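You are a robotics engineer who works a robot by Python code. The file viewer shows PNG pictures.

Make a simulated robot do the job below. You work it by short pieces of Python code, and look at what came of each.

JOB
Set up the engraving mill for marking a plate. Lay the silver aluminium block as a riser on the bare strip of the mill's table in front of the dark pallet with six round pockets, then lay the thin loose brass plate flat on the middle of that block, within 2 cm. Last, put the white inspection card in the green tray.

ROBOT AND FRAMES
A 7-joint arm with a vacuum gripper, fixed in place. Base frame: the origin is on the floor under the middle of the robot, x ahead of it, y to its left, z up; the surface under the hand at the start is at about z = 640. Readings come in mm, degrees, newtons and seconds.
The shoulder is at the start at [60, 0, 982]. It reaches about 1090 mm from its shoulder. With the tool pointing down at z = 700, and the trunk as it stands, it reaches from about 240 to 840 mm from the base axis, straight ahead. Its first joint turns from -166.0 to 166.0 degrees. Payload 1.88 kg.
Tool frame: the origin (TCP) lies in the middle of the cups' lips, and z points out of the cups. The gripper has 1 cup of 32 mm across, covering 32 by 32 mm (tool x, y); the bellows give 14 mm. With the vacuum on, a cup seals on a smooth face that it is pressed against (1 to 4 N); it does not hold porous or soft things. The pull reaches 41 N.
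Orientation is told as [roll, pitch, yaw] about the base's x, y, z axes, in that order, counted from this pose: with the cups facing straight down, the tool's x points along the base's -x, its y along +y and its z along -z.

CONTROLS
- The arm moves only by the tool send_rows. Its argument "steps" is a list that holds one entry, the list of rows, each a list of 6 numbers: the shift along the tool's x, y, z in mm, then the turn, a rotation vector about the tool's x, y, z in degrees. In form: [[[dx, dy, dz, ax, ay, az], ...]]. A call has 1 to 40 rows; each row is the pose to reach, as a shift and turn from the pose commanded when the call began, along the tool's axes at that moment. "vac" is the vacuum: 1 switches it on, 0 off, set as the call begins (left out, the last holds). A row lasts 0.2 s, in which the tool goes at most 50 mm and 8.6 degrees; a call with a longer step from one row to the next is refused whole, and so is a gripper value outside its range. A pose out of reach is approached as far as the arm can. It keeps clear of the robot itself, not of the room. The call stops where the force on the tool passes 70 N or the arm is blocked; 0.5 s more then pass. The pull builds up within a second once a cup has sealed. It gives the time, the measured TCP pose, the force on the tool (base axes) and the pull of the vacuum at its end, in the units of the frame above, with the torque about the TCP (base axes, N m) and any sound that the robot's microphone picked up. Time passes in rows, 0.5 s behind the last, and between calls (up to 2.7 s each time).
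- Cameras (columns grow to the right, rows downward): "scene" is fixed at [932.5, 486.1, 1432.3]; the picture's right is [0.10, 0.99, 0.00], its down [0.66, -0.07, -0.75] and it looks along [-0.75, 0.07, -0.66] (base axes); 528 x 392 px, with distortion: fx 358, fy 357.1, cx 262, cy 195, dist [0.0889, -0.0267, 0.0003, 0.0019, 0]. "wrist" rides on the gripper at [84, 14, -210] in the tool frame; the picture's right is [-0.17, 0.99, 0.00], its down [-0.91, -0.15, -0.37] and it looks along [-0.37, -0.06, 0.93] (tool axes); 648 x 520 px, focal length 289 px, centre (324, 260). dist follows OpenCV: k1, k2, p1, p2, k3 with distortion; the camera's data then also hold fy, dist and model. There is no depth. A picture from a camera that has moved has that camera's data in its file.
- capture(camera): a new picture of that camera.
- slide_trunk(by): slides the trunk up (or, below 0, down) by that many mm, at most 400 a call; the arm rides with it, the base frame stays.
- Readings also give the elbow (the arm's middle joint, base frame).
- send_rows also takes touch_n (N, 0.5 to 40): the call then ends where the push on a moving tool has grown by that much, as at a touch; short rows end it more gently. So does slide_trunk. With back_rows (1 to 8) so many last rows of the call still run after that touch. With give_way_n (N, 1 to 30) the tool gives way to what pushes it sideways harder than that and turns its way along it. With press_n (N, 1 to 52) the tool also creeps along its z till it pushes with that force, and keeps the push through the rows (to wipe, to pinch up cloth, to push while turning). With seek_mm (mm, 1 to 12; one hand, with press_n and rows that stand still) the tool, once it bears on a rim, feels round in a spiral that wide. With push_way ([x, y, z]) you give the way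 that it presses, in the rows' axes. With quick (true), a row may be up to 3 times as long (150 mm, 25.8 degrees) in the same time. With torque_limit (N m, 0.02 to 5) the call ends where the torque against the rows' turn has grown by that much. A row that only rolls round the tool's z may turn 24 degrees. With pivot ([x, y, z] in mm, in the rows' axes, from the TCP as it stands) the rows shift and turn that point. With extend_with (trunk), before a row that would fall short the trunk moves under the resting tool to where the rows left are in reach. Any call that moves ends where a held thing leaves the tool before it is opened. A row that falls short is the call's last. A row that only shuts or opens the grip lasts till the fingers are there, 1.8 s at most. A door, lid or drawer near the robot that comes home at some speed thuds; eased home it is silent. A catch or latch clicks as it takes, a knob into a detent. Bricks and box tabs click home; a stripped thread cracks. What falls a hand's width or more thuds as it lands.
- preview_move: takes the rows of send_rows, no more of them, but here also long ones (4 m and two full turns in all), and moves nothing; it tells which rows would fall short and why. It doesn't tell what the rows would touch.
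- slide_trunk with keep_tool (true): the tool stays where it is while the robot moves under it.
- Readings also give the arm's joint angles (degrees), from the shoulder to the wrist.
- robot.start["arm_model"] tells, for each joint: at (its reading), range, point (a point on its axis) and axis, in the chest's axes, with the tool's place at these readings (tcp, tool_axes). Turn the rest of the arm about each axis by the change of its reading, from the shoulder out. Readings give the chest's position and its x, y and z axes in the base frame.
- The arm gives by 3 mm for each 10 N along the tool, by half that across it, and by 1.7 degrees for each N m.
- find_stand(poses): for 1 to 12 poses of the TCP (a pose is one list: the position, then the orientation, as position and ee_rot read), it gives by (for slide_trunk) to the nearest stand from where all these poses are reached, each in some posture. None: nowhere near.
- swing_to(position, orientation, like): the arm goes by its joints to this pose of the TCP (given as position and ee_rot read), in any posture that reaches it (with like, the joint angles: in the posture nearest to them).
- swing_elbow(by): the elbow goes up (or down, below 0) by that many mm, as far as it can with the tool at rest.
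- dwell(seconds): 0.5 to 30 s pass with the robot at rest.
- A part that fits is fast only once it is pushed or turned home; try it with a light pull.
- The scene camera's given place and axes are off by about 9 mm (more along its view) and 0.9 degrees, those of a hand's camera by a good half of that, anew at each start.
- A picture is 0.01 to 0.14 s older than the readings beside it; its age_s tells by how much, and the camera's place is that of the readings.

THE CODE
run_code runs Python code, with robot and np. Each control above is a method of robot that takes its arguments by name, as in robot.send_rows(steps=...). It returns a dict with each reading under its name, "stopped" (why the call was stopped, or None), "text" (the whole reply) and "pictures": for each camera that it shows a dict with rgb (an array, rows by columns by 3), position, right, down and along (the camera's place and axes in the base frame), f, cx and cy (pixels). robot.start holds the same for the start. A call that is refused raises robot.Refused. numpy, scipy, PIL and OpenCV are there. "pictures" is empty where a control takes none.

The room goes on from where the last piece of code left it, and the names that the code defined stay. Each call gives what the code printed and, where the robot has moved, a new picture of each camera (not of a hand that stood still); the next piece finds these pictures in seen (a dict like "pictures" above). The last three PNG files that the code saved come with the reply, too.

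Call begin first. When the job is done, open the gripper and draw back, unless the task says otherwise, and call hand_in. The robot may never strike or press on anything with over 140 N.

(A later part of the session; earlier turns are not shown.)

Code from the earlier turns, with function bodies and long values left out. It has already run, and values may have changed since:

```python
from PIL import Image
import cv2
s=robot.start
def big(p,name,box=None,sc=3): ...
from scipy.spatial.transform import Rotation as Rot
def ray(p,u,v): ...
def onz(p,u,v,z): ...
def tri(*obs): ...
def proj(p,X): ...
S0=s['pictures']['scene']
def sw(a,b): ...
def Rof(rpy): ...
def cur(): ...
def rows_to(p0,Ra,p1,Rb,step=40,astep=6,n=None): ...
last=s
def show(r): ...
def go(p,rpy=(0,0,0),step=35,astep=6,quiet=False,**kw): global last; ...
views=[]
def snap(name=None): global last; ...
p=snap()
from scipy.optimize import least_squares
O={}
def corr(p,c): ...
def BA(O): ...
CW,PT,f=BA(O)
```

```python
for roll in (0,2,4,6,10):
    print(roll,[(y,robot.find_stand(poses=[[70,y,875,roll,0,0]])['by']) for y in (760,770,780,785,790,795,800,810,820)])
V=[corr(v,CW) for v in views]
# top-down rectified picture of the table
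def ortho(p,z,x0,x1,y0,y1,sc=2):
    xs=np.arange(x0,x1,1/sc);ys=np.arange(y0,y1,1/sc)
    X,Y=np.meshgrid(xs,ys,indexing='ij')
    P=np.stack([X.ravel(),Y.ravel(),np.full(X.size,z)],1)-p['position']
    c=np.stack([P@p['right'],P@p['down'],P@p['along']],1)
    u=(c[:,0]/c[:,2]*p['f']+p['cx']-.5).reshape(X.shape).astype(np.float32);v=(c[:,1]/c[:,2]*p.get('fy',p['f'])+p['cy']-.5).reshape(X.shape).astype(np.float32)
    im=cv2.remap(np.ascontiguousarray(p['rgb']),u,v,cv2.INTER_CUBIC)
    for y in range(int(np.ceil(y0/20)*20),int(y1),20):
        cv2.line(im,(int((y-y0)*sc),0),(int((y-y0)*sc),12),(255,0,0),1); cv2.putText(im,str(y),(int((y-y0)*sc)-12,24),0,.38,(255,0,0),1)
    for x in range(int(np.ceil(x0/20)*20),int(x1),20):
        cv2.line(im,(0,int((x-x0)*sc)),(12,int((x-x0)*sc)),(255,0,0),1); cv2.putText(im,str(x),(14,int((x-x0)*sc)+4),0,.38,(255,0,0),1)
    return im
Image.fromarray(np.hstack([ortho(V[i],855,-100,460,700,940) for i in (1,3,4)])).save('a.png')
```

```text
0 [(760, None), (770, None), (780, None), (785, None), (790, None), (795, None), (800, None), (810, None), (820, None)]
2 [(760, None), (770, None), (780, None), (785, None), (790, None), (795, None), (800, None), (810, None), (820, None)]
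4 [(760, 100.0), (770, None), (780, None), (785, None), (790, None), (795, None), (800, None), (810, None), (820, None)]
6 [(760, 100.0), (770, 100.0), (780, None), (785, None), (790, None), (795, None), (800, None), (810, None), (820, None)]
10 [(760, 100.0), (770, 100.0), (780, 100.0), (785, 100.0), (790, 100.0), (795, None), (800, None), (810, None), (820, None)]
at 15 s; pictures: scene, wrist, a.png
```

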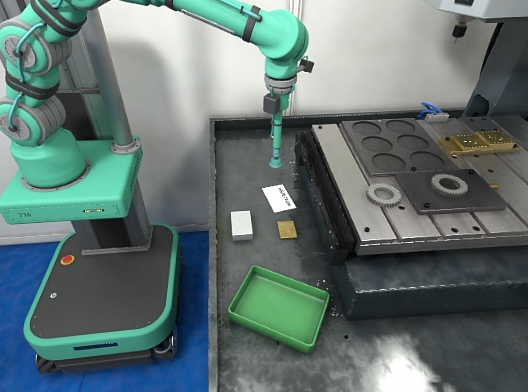

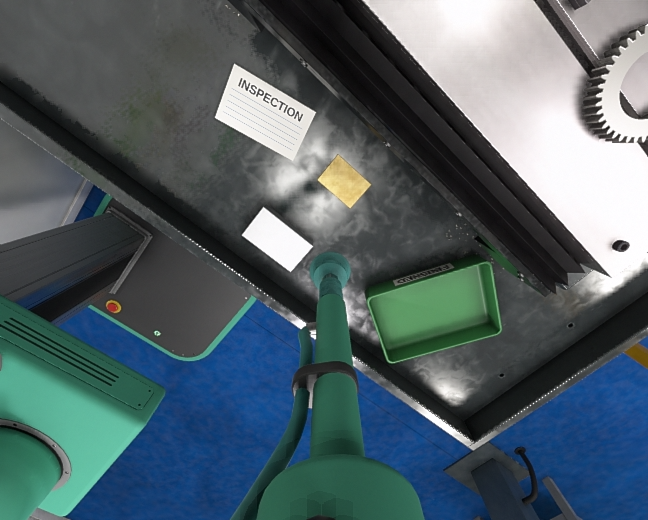

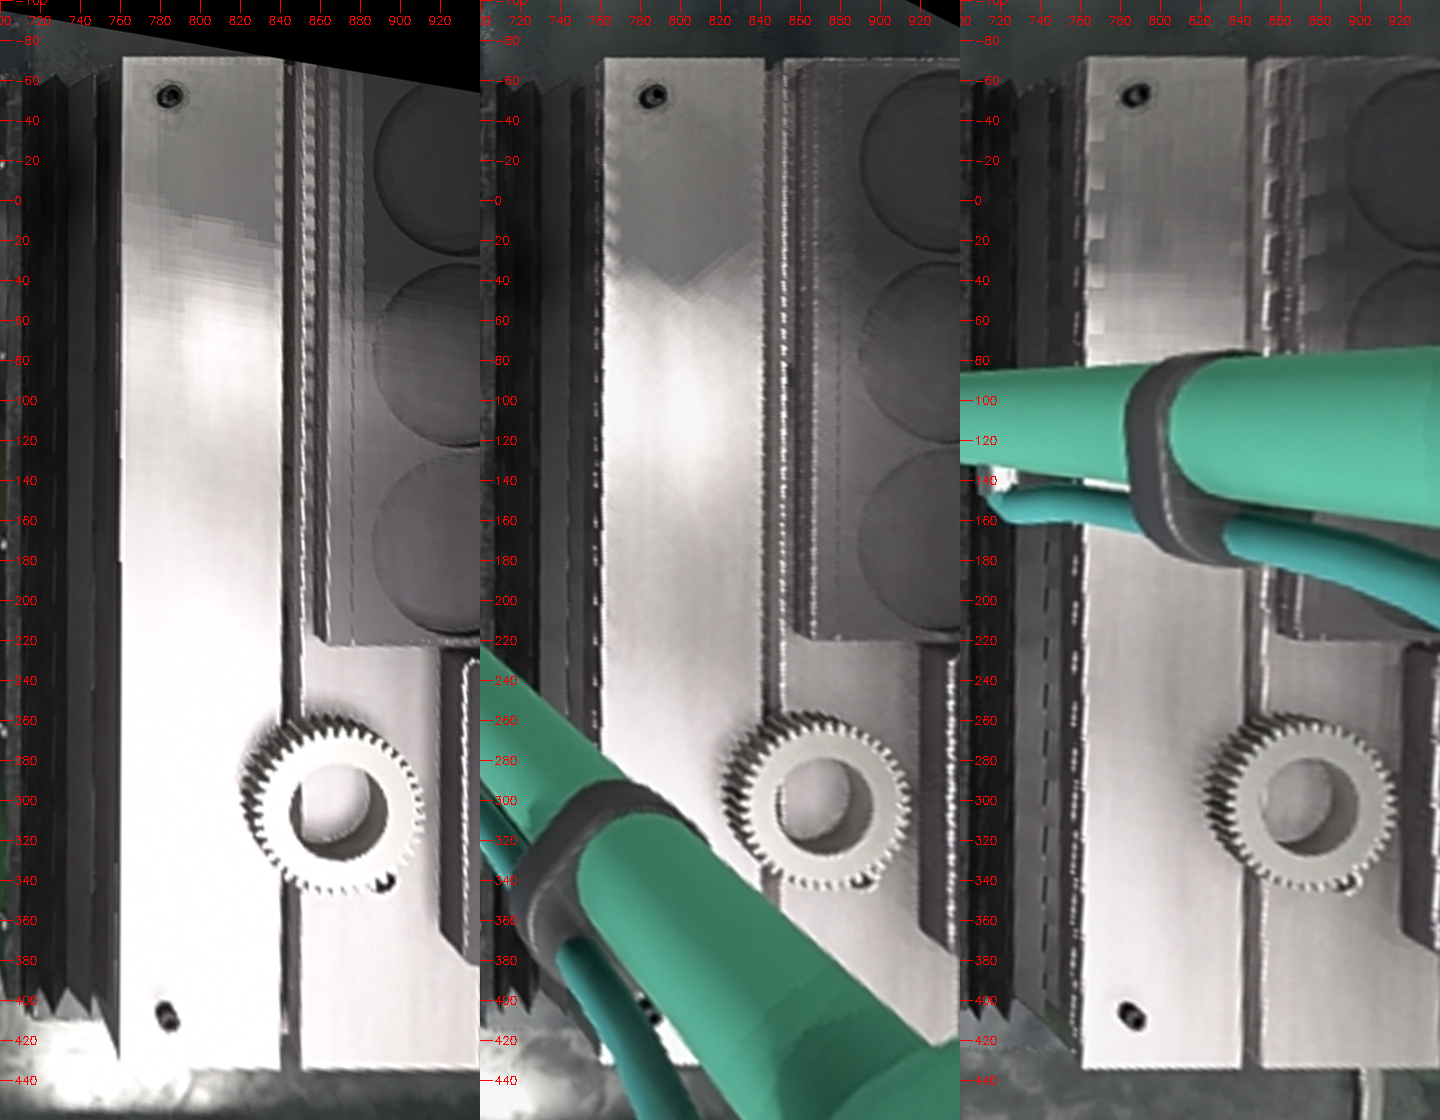

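```python
go([150,560,900],(0,0,0))
last=robot.slide_trunk(by=160); print(last['text'])
def prev(P,rpy=(0,0,0)):
    return robot.preview_move(steps=[rows_to(np.array(last['position']),Rof(last['ee_rot']),P,Rof(rpy),n=8)])['text']
for y in (760,770,780,790,800): print(y,prev([70,y,875]))
for roll in (2,4,6,8): print(roll,prev([70,800,875],(roll,0,0)))
```

```text
{'stopped': None, 'time_s': 16.4, 'position': [150.5, 559.9, 898.3], 'ee_rot': [0.3, -0.3, 0.1], 'force': [-0.5, -0.5, -0.6], 'moment': [-0.02, 0.01, 0.0], 'pull': 0.2, 'joint angles': [-80.9, 17.8, 13.1, 82.3, -22.4, 78.3, 58.7], 'trunk travel left (down, up)': [-425.0, 165.0]} 
time_s: 18.8
position: [151.5, 560.9, 1057.2]
ee_rot: [0.3, -0.2, 0.0]
force: [-0.2, -0.5, 0.6]
moment: [-0.02, 0.05, 0.01]
pull: 0.0
joint angles: [-80.8, 19.6, 9.6, 84.3, -22.2, 78.1, 58.8]
elbow: [92.6, 197.6, 1482.7]
trunk travel left (down, up): [-585.0, 5.0]
chest position: [-0.2, 1.6, 1140.9]
chest axes: [[1.0, 0.0, 0.0003], [0.0, 1.0, -0.0014], [-0.0003, 0.0014, 1.0]]
760 every row is in reach
770 every row is in reach
780 every row is in reach
790 would fall short: row 8 (row 8: the arm is stretched; short by 4.0 mm and 0.0 degrees; no clear posture reaches the last pose from here; it does with the tool turned by [15.0, 0.0, 0.0] degrees about the base axes; with extend_with the robot looks for a place from which the rows are in reach)
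800 would fall short: row 8 (row 8: the arm is stretched; short by 18.0 mm and 0.0 degrees; no clear posture reaches the last pose from here; it does with the tool turned by [15.0, 0.0, 0.0] degrees about the base axes; with extend_with the robot looks for a place from which the rows are in reach)
2 every row is in reach
4 every row is in reach
6 every row is in reach
8 every row is in reach
at 19 s; pictures: scene, wrist
```

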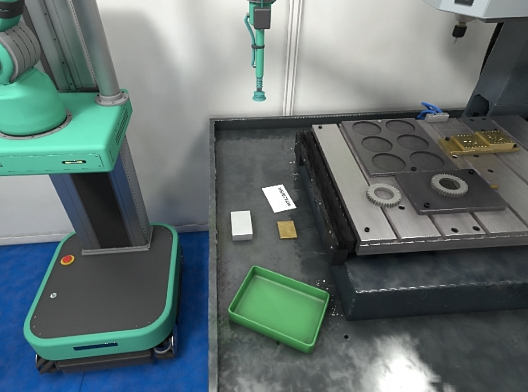

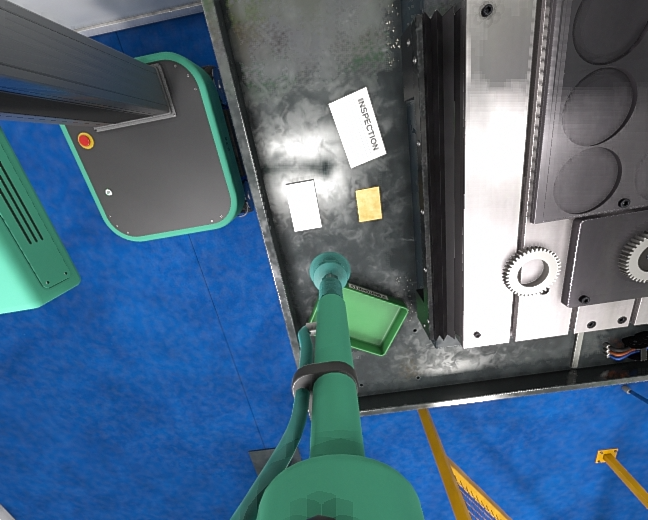

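```python
print(prev([130,640,1120],(50,0,0)))
go([130,640,1120],(50,0,0)); snap('a.png')
```

```text
every row is in reach
{'stopped': None, 'time_s': 21.2, 'position': [130.1, 640.0, 1120.1], 'ee_rot': [50.1, -0.2, -0.2], 'force': [-0.7, 0.4, -0.4], 'moment': [0.02, 0.03, -0.02], 'pull': 0.0, 'joint angles': [-80.4, -14.4, 39.3, 98.9, 45.3, 11.1, 33.3], 'trunk travel left (down, up)': [-585.0, 5.0]}
at 21 s; pictures: scene, wrist, a.png
```

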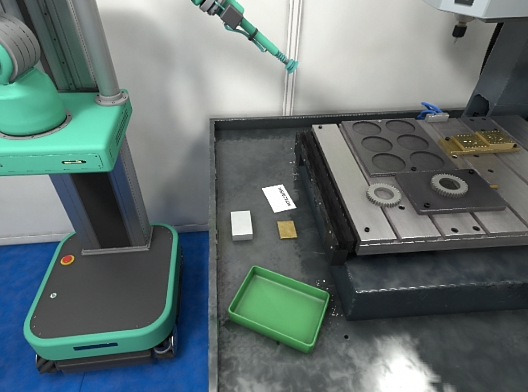

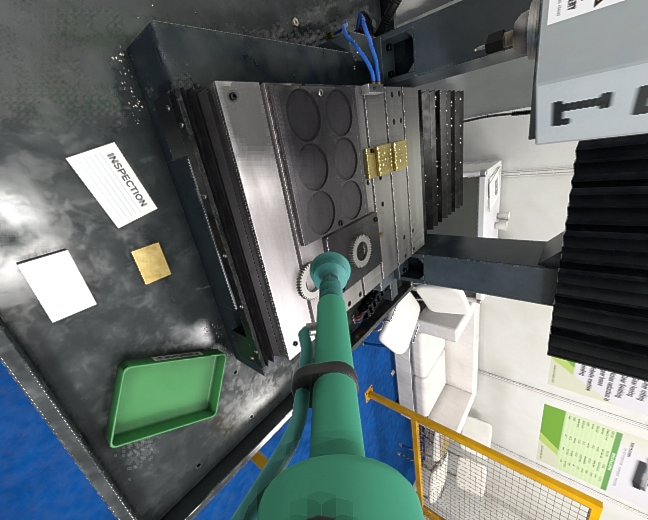

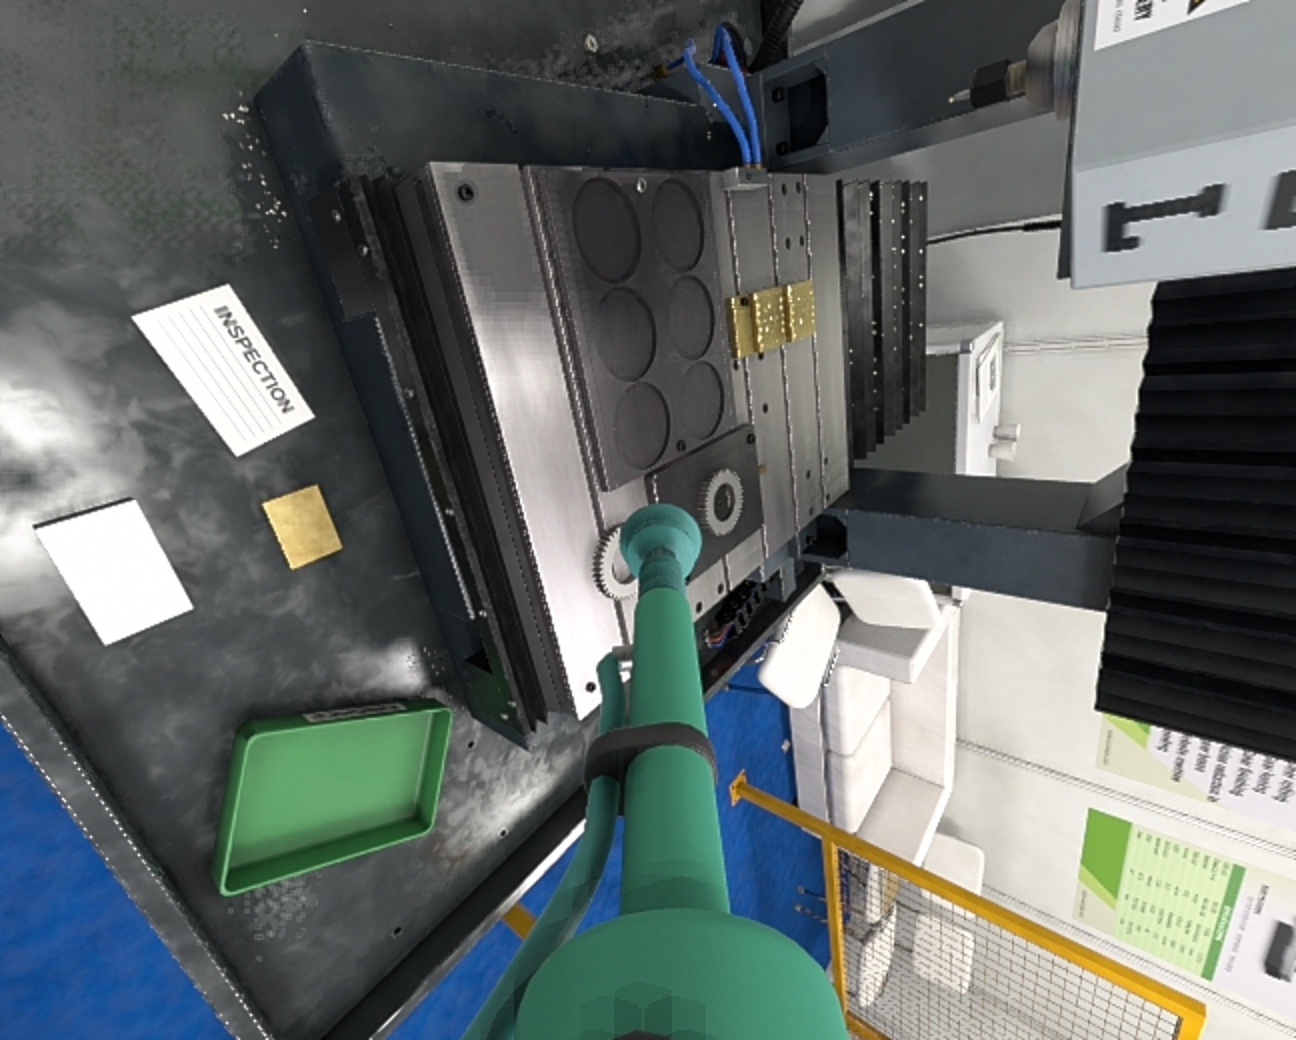

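```python
O[7]=dict(bA=(34,527),bB=(133,502),bC=(193,609),bD=(106,644),rA=(263,504),rB=(317,485),rC=(342,547),rD=(292,569),cA=(132,317),cB=(229,284),cC=(315,416),cD=(238,456),h1=(465,192),h2=(590,687),tm=(428,163),tp=(578,719))
CW,PT,f=BA(O); print(np.round(CW,2).tolist(),np.sqrt(np.mean(f.fun**2)),np.abs(f.fun).max())
for k,v in PT.items(): print(k,v)
V=[corr(v,CW) for v in views]
print('tip',tri((V[7],949/2,100/2),(S0,1367/3,128/3)))
print('head corner',tri((V[7],1076/2,170/2),(S0,1445/3,55/3)),tri((V[7],1076/2,170/2),(S0,1320/3,32/3)))
go([150,560,1020],(0,0,0))
print(prev([171,511,760]))
```

```text
[-4.42, -5.61, -5.72, 0.57, -0.14, 0.04] 0.5072176603333904 1.6808161976380234
bA [120.4 481.5 663.8]
bB [121.  540.2 661.6]
bC [220.1 540.9 662.7]
bD [220.4 481.5 663.6]
cA [-12.5 594.6 643. ]
cB [-28.8 669.8 640.7]
cC [ 95.5 696.1 643.2]
cD [112.6 621.9 641.7]
h1 [-53.  784.3 851.6]
h2 [404.3 783.2 853.1]
rA [158.3 624.7 643.7]
rB [158.1 674.1 647.4]
rC [227.4 673.8 648. ]
rD [228.3 624.6 643.1]
tm [-72.3 761.4 849.4]
tp [432.5 762.4 848.7]
tip (array([ -68.6, 1129.7, 1082.5]), [10.7, 10.7])
head corner (array([  10.5, 1120.4, 1173. ]), [17.9, 17.9]) (array([  14.5, 1007.1, 1191.4]), [12.5, 12.5])
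{'stopped': None, 'time_s': 23.6, 'position': [149.1, 560.3, 1021.9], 'ee_rot': [-0.2, 0.2, 0.2], 'force': [-0.4, -0.9, -0.3], 'moment': [0.0, 0.01, 0.0], 'pull': 0.0, 'joint angles': [-80.7, 19.3, 15.2, 83.8, -19.8, 72.7, 60.2], 'trunk travel left (down, up)': [-585.0, 5.0]} 
every row is in reach
at 24 s; pictures: scene, wrist
```

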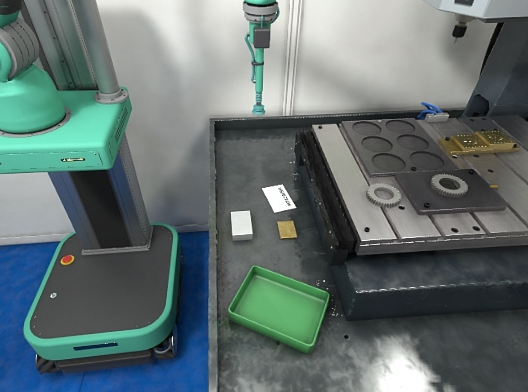

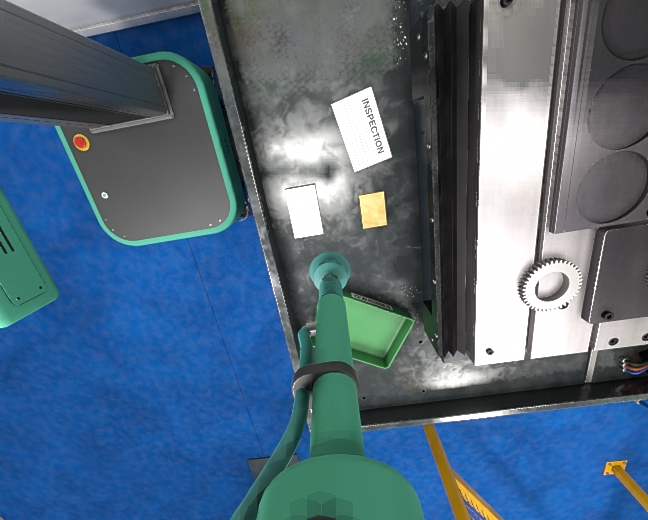

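```python
go([215,530,760]); last=robot.dwell(seconds=0.7); show(last); snap('a.png')
go([225,600,740]); last=robot.dwell(seconds=0.7); show(last); snap('b.png')
```

```text
{'stopped': None, 'time_s': 26.4, 'position': [214.3, 532.4, 758.3], 'ee_rot': [0.0, 0.0, 0.2], 'force': [-0.5, -0.3, 0.1], 'moment': [-0.01, -0.01, 0.02], 'pull': 0.1, 'joint angles': [-73.9, 34.3, 29.8, 82.4, -10.0, 38.8, 63.8], 'trunk travel left (down, up)': [-591.0, -1.0]} 
{'stopped': None, 'time_s': 27.1, 'position': [214.3, 532.5, 758.5], 'ee_rot': [0.0, -0.1, 0.1], 'force': [-0.1, 0.2, -0.8], 'moment': [0.0, 0.03, 0.0], 'pull': 0.1, 'joint angles': [-73.9, 34.3, 29.8, 82.4, -10.0, 38.7, 63.8], 'trunk travel left (down, up)': [-591.0, -1.0]} 
{'stopped': None, 'time_s': 28.1, 'position': [225.8, 597.0, 739.4], 'ee_rot': [0.1, 0.0, -0.3], 'force': [0.6, 0.7, 0.8], 'moment': [0.02, 0.02, 0.01], 'pull': 0.0, 'joint angles': [-74.5, 45.9, 24.7, 69.5, -12.1, 46.3, 62.7], 'trunk travel left (down, up)': [-591.0, -1.0]} 
{'stopped': None, 'time_s': 28.8, 'position': [225.7, 597.0, 738.9], 'ee_rot': [0.2, -0.1, -0.4], 'force': [0.3, 0.2, 0.3], 'moment': [0.0, 0.0, -0.01], 'pull': 0.1, 'joint angles': [-74.5, 45.8, 24.8, 69.6, -11.9, 46.0, 62.8], 'trunk travel left (down, up)': [-591.0, -1.0]}
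at 29 s; pictures: scene, wrist, a.png, b.png
```

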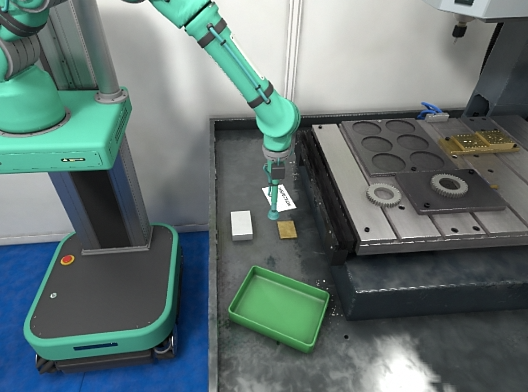

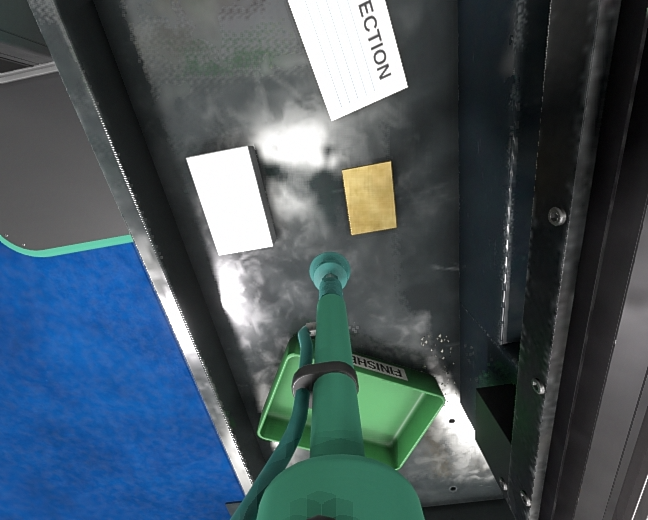

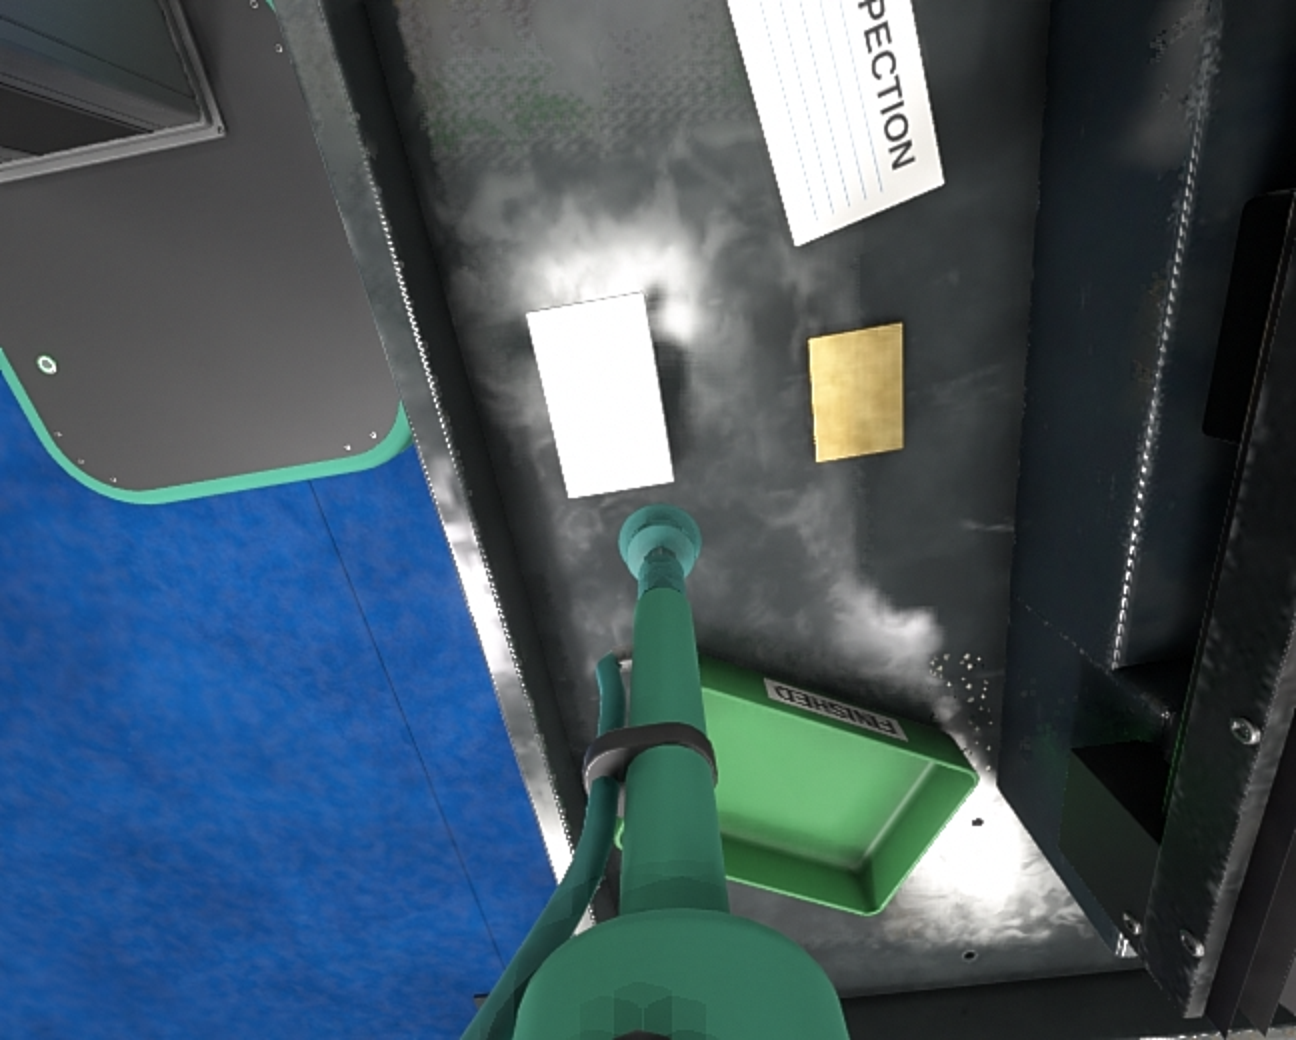

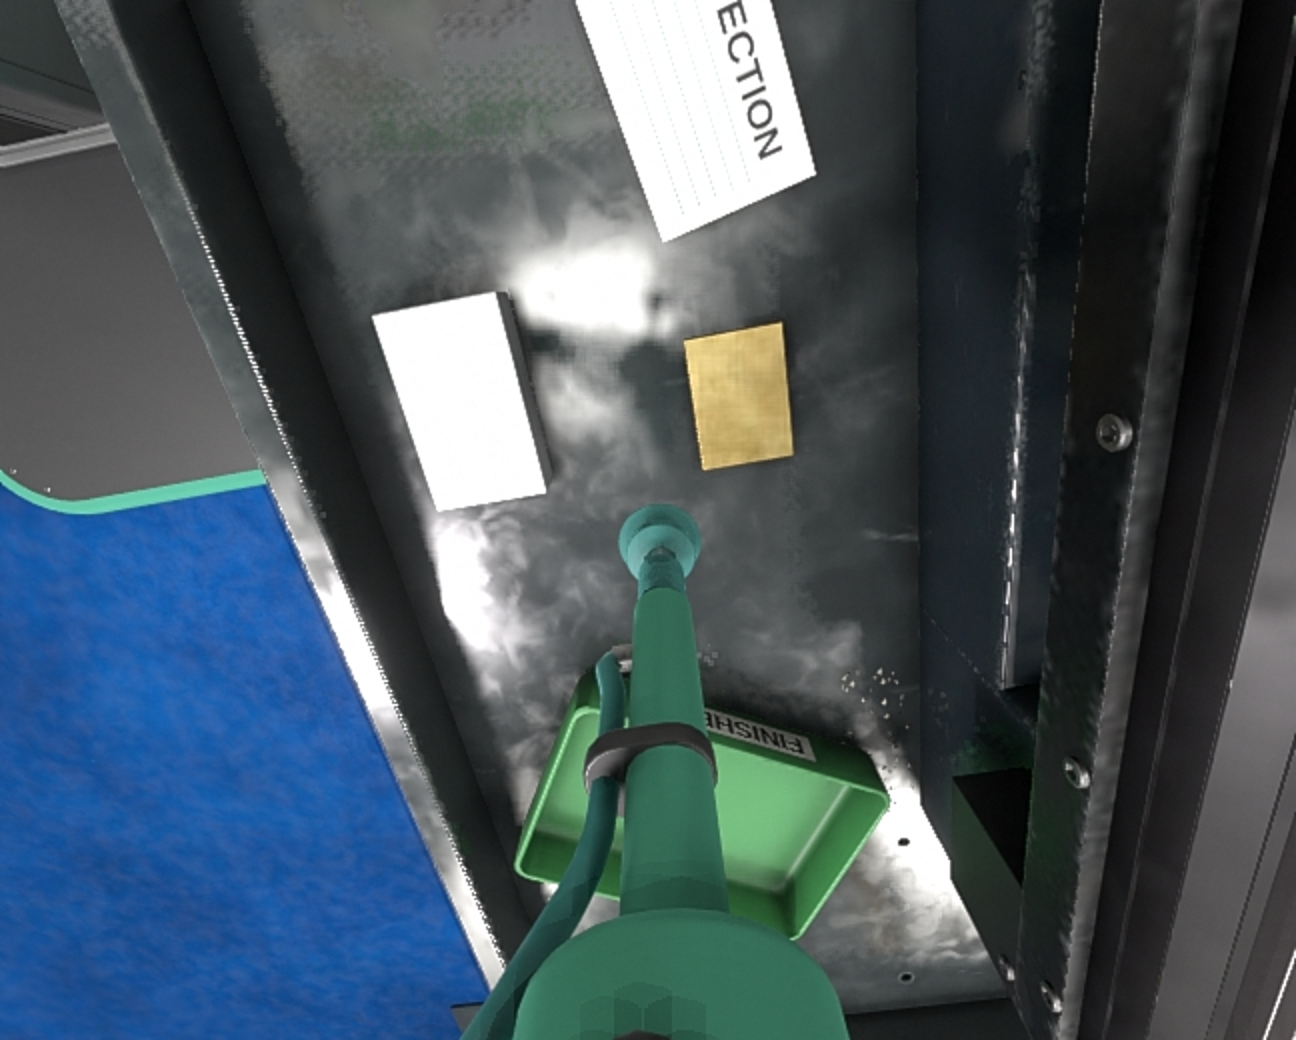

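```python
O[8]=dict(bA=(526,313),bB=(643,293),bC=(674,481),bD=(568,498),rA=(809,339),rB=(902,323),rC=(903,448),rD=(817,462),cC=(944,183),cD=(795,246),s1=(1245,730),s2=(1191,943))
O[9]=dict(bA=(372,316),bB=(496,292),bC=(546,492),bD=(438,511),rA=(684,340),rB=(782,322),rC=(793,455),rD=(703,470),cC=(816,174),cD=(663,242),s1=(1076,772),s2=(1050,996))
O[6].update(s1=(917,428)); O[7].update(s1=(483,614))
CW,PT,f=BA(O); print(np.round(CW,2).tolist(),np.sqrt(np.mean(f.fun**2)),np.abs(f.fun).max())
for k,v in PT.items(): print(k,v)
V=[corr(v,CW) for v in views]
z=PT['s1'][2]
print('cover edge',onz(V[9],1070/2,400/2,z),onz(V[9],1040/2,680/2,z),onz(V[9],1100/2,30/2,z))
print('base foot',onz(V[9],917/2,300/2,641),onz(V[8],1030/2,300/2,641))
print('TCP proj',proj(V[9],V[9]['tcp'])*2)
for i in (8,9):
    print([onz(V[i],O[i][k][0]/2,O[i][k][1]/2,661) for k in ('bA','bB','bC','bD')])
```

```text
[-4.88, -3.97, -6.1, 0.74, -0.1, 0.07] 0.541581721394582 2.012252559412218
bA [120.3 481.1 663.6]
bB [120.7 540.  659.7]
bC [220.4 540.7 661.4]
bD [220.8 481.  661.6]
cA [-13.  594.5 643. ]
cB [-29.3 670.  640. ]
cC [ 95.1 696.8 641.4]
cD [111.9 621.9 641.1]
h1 [-53.1 785.  851.4]
h2 [403.4 782.1 854.7]
rA [158.4 625.1 641.5]
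rB [158.2 674.7 644.4]
rC [228.  674.6 644.7]
rD [228.7 625.  641.8]
s1 [280.9 709.1 824.3]
s2 [389.  712.2 822. ]
tm [-72.6 762.  849.1]
tp [431.4 761.4 850.5]
cover edge [170.9 698.8 824.3] [246.2 697.5 824.3] [103.8 698.3 824.3]
base foot [159.4 744.3 641. ] [158.1 743.  641. ]
TCP proj [[653.5 543.1]]
[array([120.3, 479.3, 661. ]), array([120.8, 539.4, 661. ]), array([220.8, 540.2, 661. ]), array([220.9, 479.1, 661. ])]
[array([120.1, 480.3, 661. ]), array([120. , 541.1, 661. ]), array([220.3, 540.9, 661. ]), array([220.7, 481.2, 661. ])]
at 29 s; pictures: none, as the robot has not moved
```

```python
def settle(p,rpy,tol=0.8,n=3):
    for i in range(n):
        if np.linalg.norm(np.array(last['position'])-p)<tol: break
        go(p,rpy,step=10,quiet=True)
    show(last)
go([170.5,503.5,740],(3,0,0),step=25)
go([170.5,503.5,680],(3,0,0),step=15)
settle([170.5,503.5,680],(3,0,0))
big(snap(),'a.png',(200,130,460,390),4)
```

```text
{'stopped': None, 'time_s': 30.1, 'position': [170.9, 504.1, 741.8], 'ee_rot': [3.0, 0.2, 0.0], 'force': [0.9, -0.5, -0.6], 'moment': [0.0, -0.02, -0.02], 'pull': 0.1, 'joint angles': [-76.9, 28.8, 35.5, 88.9, -4.8, 27.6, 67.8], 'trunk travel left (down, up)': [-591.0, -1.0]} 
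{'stopped': None, 'time_s': 31.5, 'position': [169.4, 503.8, 678.8], 'ee_rot': [2.7, 0.2, 0.1], 'force': [-0.5, 0.2, -0.9], 'moment': [0.02, 0.01, 0.03], 'pull': 0.1, 'joint angles': [-77.1, 36.2, 37.7, 84.0, -2.9, 22.6, 68.6], 'trunk travel left (down, up)': [-591.0, -1.0]} 
{'stopped': None, 'time_s': 33.0, 'position': [170.5, 503.7, 681.5], 'ee_rot': [2.7, 0.3, -0.4], 'force': [0.0, -0.3, 0.1], 'moment': [0.01, 0.0, 0.01], 'pull': 0.0, 'joint angles': [-77.2, 36.2, 37.5, 83.9, -3.2, 22.9, 69.4], 'trunk travel left (down, up)': [-591.0, -1.0]}
at 33 s; pictures: scene, wrist, a.png
```

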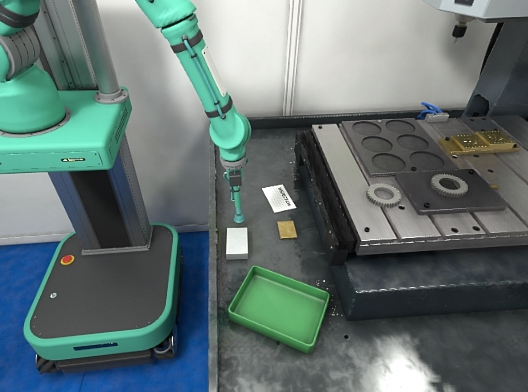

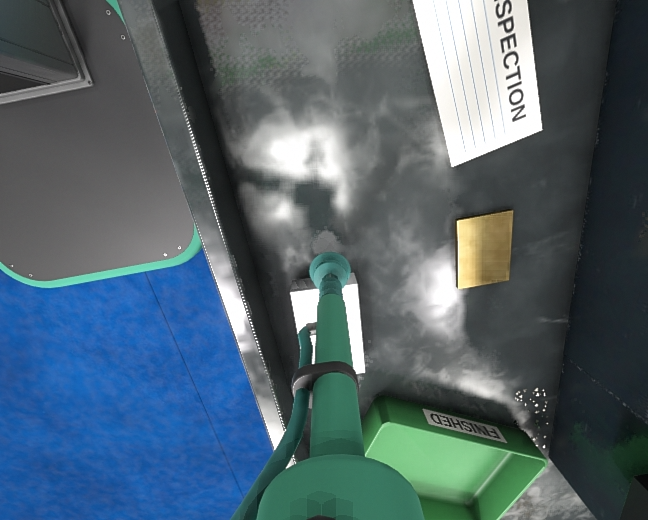

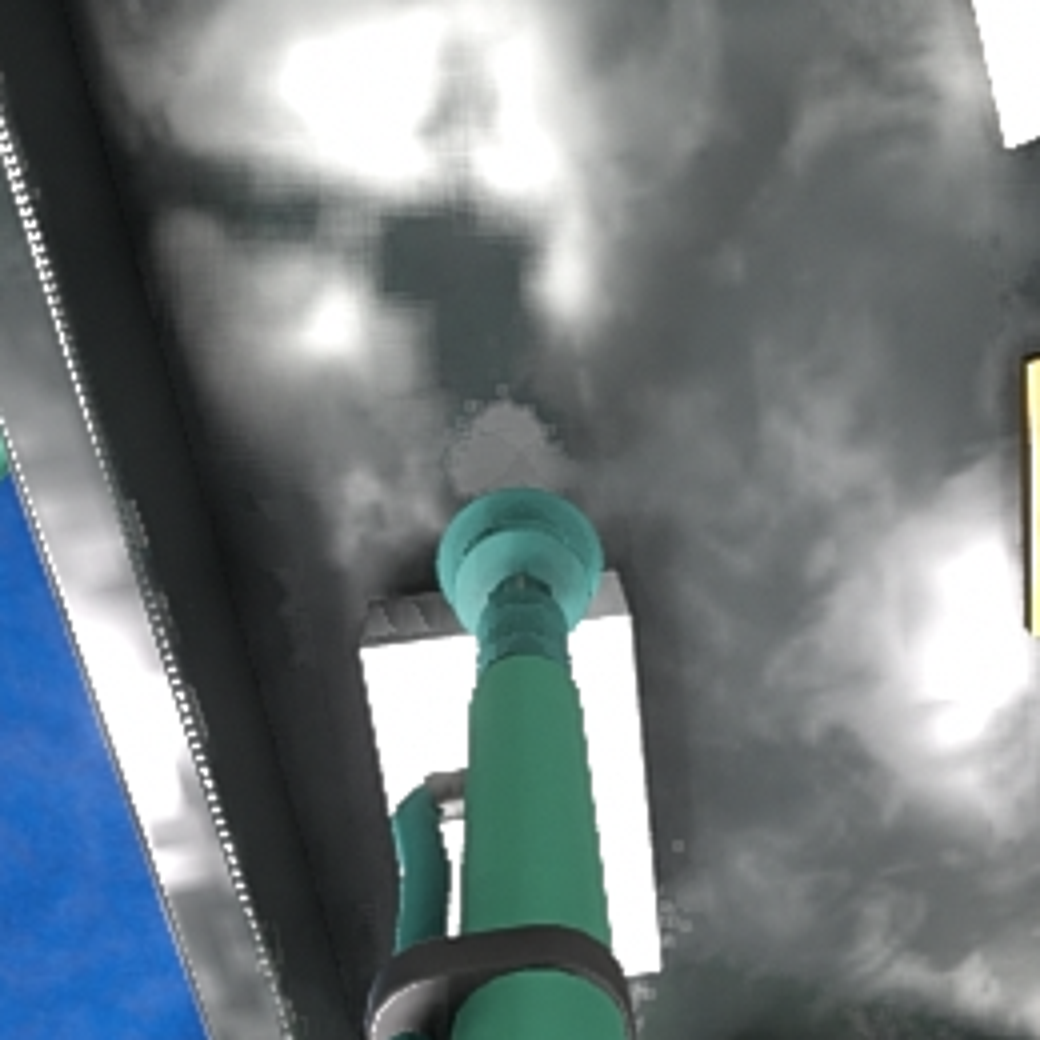

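```python
print(last['text'])
q=corr(views[-1],CW)
print([onz(q,200+u/4,130+v/4,661) for u,v in ((360,648),(632,615),(661,972))])
go([200,520,745],(0,0,0),step=20)
go([290,560,760],(0,0,0),step=25); last=robot.dwell(seconds=1.0); show(last); snap('a.png')
big(robot.capture(camera='scene')['pictures']['scene'],'b.png',(190,150,380,370),5)
```

```text
time_s: 33.0
position: [170.5, 503.7, 681.5]
ee_rot: [2.7, 0.3, -0.4]
force: [0.0, -0.3, 0.1]
moment: [0.01, 0.0, 0.01]
pull: 0.0
joint angles: [-77.2, 36.2, 37.5, 83.9, -3.2, 22.9, 69.4]
elbow: [129.5, 310.3, 1324.3]
joints allow a turn about the tool's z of: [100.0, -240.0]
trunk travel left (down, up): [-591.0, -1.0]
chest position: [-0.5, 1.9, 1146.5]
chest axes: [[1.0, 0.0, 0.0001], [0.0, 1.0, -0.0015], [-0.0001, 0.0015, 1.0]]
[array([192.9, 464.6, 661. ]), array([196.7, 526.2, 661. ]), array([298.2, 520.1, 661. ])]
{'stopped': None, 'time_s': 34.2, 'position': [201.1, 519.8, 743.2], 'ee_rot': [0.0, 0.2, 0.0], 'force': [0.2, -0.3, -0.7], 'moment': [-0.04, 0.01, 0.02], 'pull': 0.1, 'joint angles': [-74.6, 33.5, 32.3, 83.3, -8.6, 35.8, 64.8], 'trunk travel left (down, up)': [-591.0, -1.0]} 
{'stopped': None, 'time_s': 35.4, 'position': [289.3, 559.0, 760.3], 'ee_rot': [-0.2, 0.1, 0.0], 'force': [0.6, -0.3, -0.5], 'moment': [0.0, 0.0, -0.02], 'pull': 0.0, 'joint angles': [-67.6, 41.1, 26.1, 73.1, -12.0, 46.2, 55.4], 'trunk travel left (down, up)': [-591.0, -1.0]} 
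{'stopped': None, 'time_s': 36.4, 'position': [289.0, 558.9, 760.3], 'ee_rot': [-0.1, 0.0, 0.0], 'force': [0.3, -0.7, 0.4], 'moment': [-0.03, -0.01, 0.03], 'pull': 0.2, 'joint angles': [-67.6, 41.0, 26.2, 73.2, -12.1, 46.0, 55.7], 'trunk travel left (down, up)': [-591.0, -1.0]}
at 36 s; pictures: scene, wrist, a.png, b.png
```

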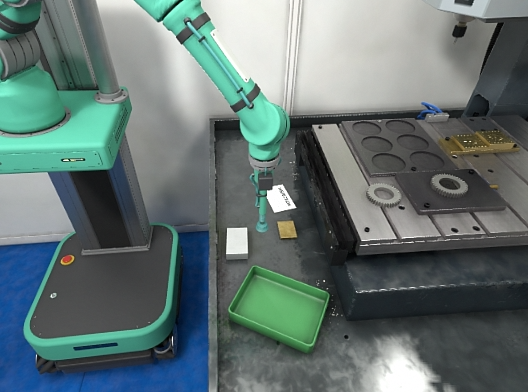

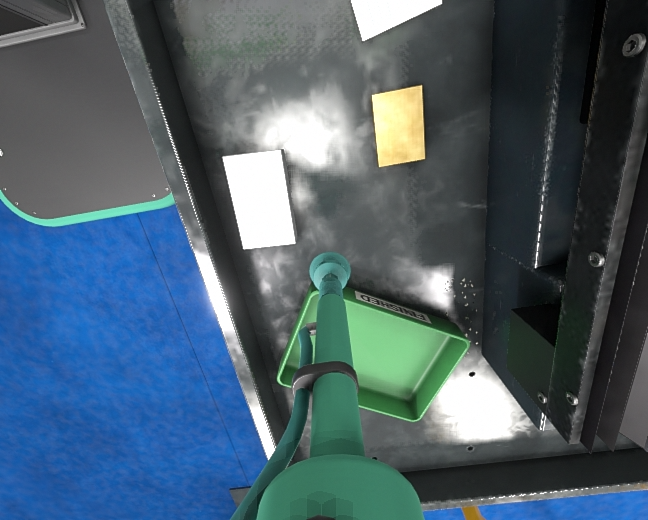

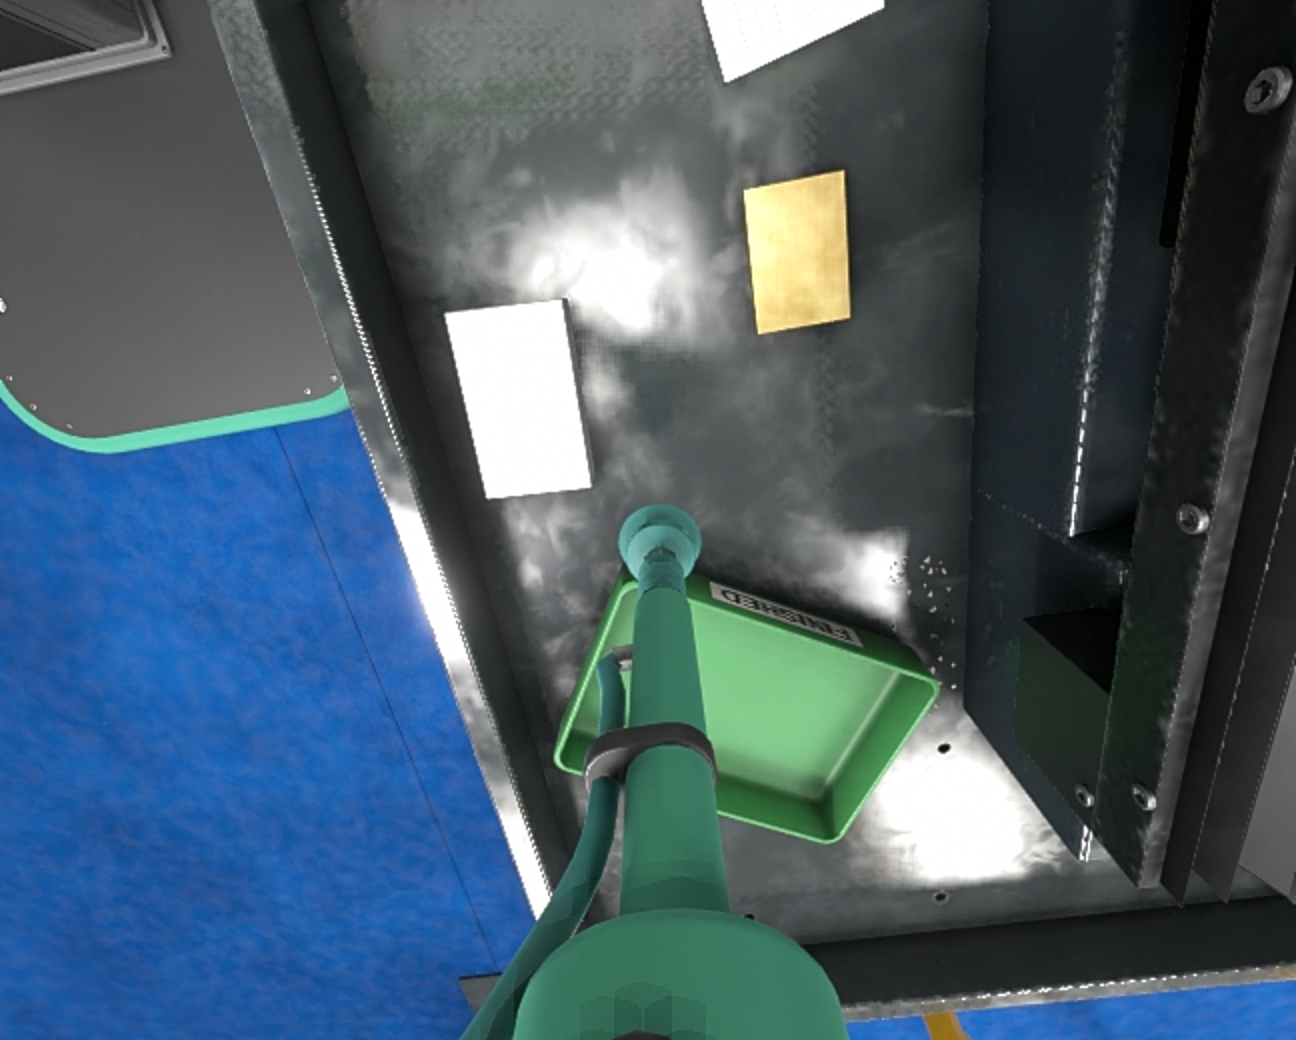

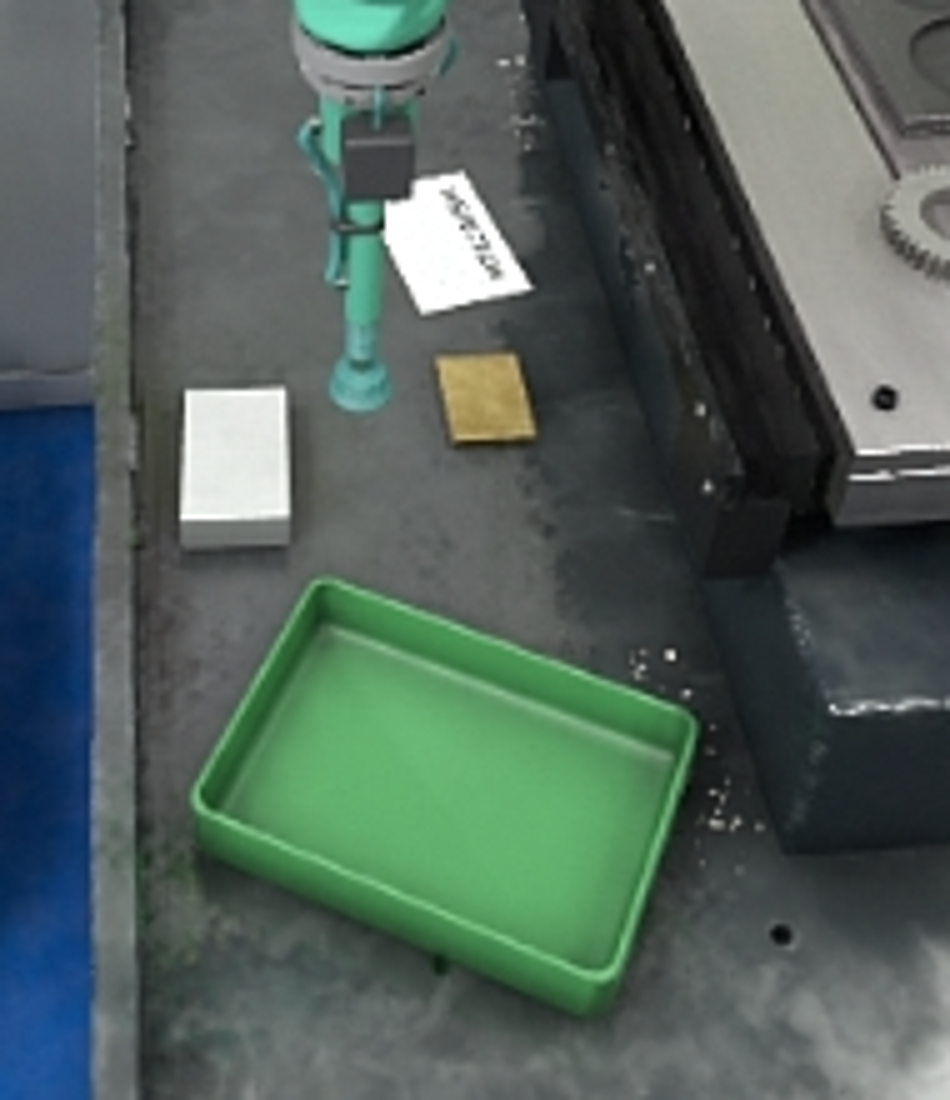

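```python
q=corr(views[-1],CW)
B=np.array([onz(q,u/2,v/2,662) for u,v in ((445,313),(563,299),(591,488),(486,499))]); print(B)
bc=B.mean(0); ax=(B[2]+B[3]-B[0]-B[1]); byaw=np.degrees(np.arctan2(ax[1],ax[0])); print(bc,byaw)
print('brass',np.array([onz(q,u/2,v/2,643) for u,v in ((744,190),(844,170),(850,318),(758,334))]))
gp=bc+Rot.from_euler('z',byaw,degrees=True).apply([0,-7,0]); print(gp)
go([gp[0],gp[1],740],(3,0,byaw),step=25)
go([gp[0],gp[1],680],(3,0,byaw),step=15)
settle([gp[0],gp[1],680],(3,0,byaw),tol=1.2)
big(snap(),'a.png',(200,130,460,390),4)
print(proj(corr(views[-1],CW),B)*4-np.array([800,520]))
```

```text
[[191.5 463.8 662. ]
 [195.1 524.8 662. ]
 [296.1 518.4 662. ]
 [292.6 457.5 662. ]]
[243.8 491.1 662. ] -3.608101047447267
brass [[159.9 623.5 643. ]
 [159.6 673.5 643. ]
 [230.3 673.6 643. ]
 [230.2 623.6 643. ]]
[243.4 484.1 662. ]
{'stopped': None, 'time_s': 37.6, 'position': [244.2, 483.5, 742.4], 'ee_rot': [3.4, 0.0, -3.3], 'force': [-1.3, 0.4, -0.3], 'moment': [0.0, 0.01, 0.01], 'pull': 0.1, 'joint angles': [-68.5, 28.6, 36.1, 88.2, -4.3, 27.6, 62.3], 'trunk travel left (down, up)': [-591.0, -1.0]} 
{'stopped': None, 'time_s': 39.0, 'position': [244.1, 483.9, 675.8], 'ee_rot': [3.0, 0.1, -3.7], 'force': [0.1, 0.5, 0.4], 'moment': [-0.03, -0.02, 0.0], 'pull': 0.1, 'joint angles': [-68.5, 36.5, 38.1, 82.9, -2.5, 22.6, 63.7], 'trunk travel left (down, up)': [-591.0, -1.0]} 
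{'stopped': None, 'time_s': 40.3, 'position': [244.4, 484.5, 680.4], 'ee_rot': [2.8, -0.3, -3.8], 'force': [-0.7, 0.2, -0.9], 'moment': [0.0, 0.04, -0.01], 'pull': 0.0, 'joint angles': [-68.8, 36.1, 37.9, 83.2, -4.1, 23.2, 65.1], 'trunk travel left (down, up)': [-591.0, -1.0]} 
[[350.3 309.3]
 [649.5 253.6]
 [702.5 690.1]
 [444.1 736.4]]
at 40 s; pictures: scene, wrist, a.png
```

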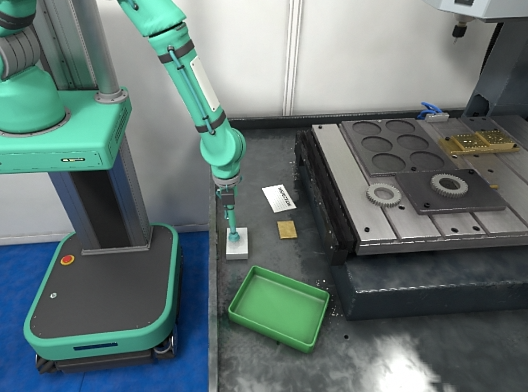

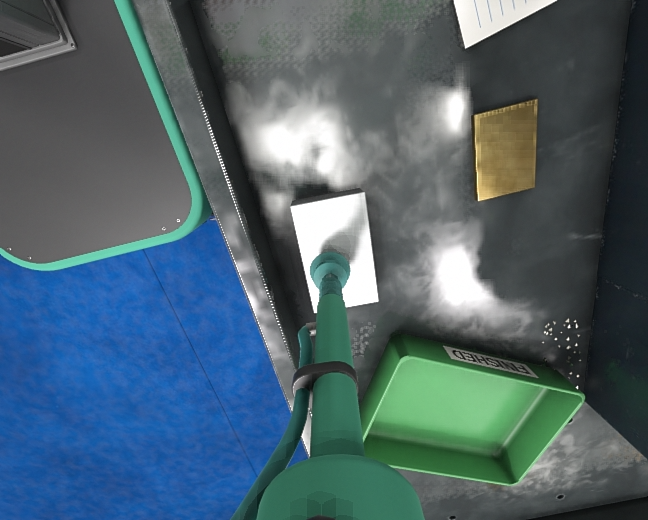

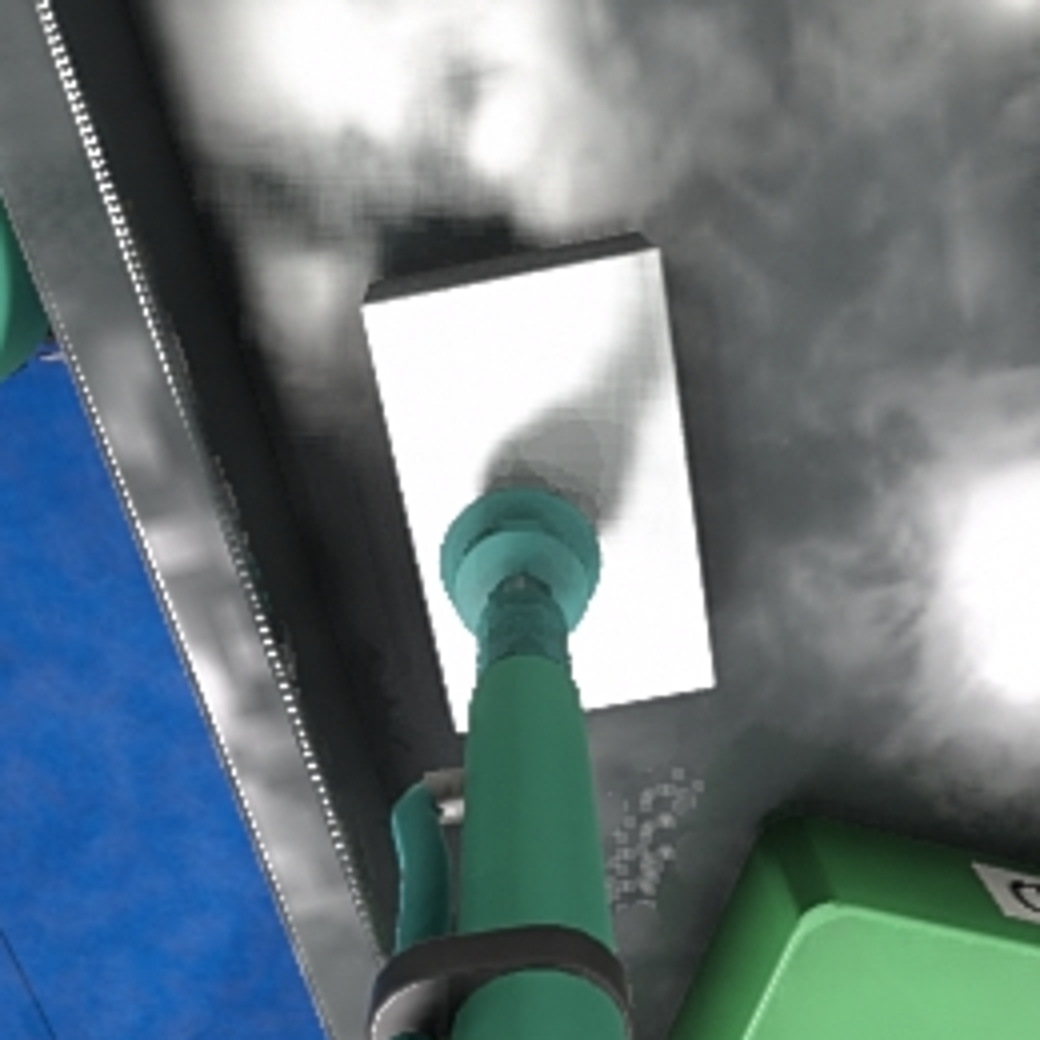

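```python
p=np.array(last['position'])
go([gp[0],gp[1],650],(3,0,byaw),step=3,touch_n=3,vac=1)
last=robot.dwell(seconds=1.0); show(last)
big(snap(),'a.png',(200,130,460,390),4)
```

```text
{'stopped': "stopped in row 6: the force on the tool changed by as much as was asked; the commanded pose now lies on the row's line, as far along as the tool got", 'time_s': 42.0, 'position': [241.8, 485.2, 668.9], 'ee_rot': [2.6, -0.3, -3.8], 'force': [-0.3, 0.1, 0.1], 'moment': [-0.04, -0.02, -0.01], 'pull': 40.5, 'joint angles': [-69.0, 37.8, 38.1, 82.0, -4.1, 22.6, 65.6], 'trunk travel left (down, up)': [-591.0, -1.0]} 
{'stopped': None, 'time_s': 43.0, 'position': [242.0, 485.6, 669.2], 'ee_rot': [2.6, -0.3, -3.8], 'force': [-0.3, -0.7, 0.5], 'moment': [-0.04, -0.02, -0.01], 'pull': 40.8, 'joint angles': [-69.0, 37.8, 38.1, 81.9, -4.1, 22.6, 65.5], 'trunk travel left (down, up)': [-591.0, -1.0]}
at 43 s; pictures: scene, wrist, a.png
```

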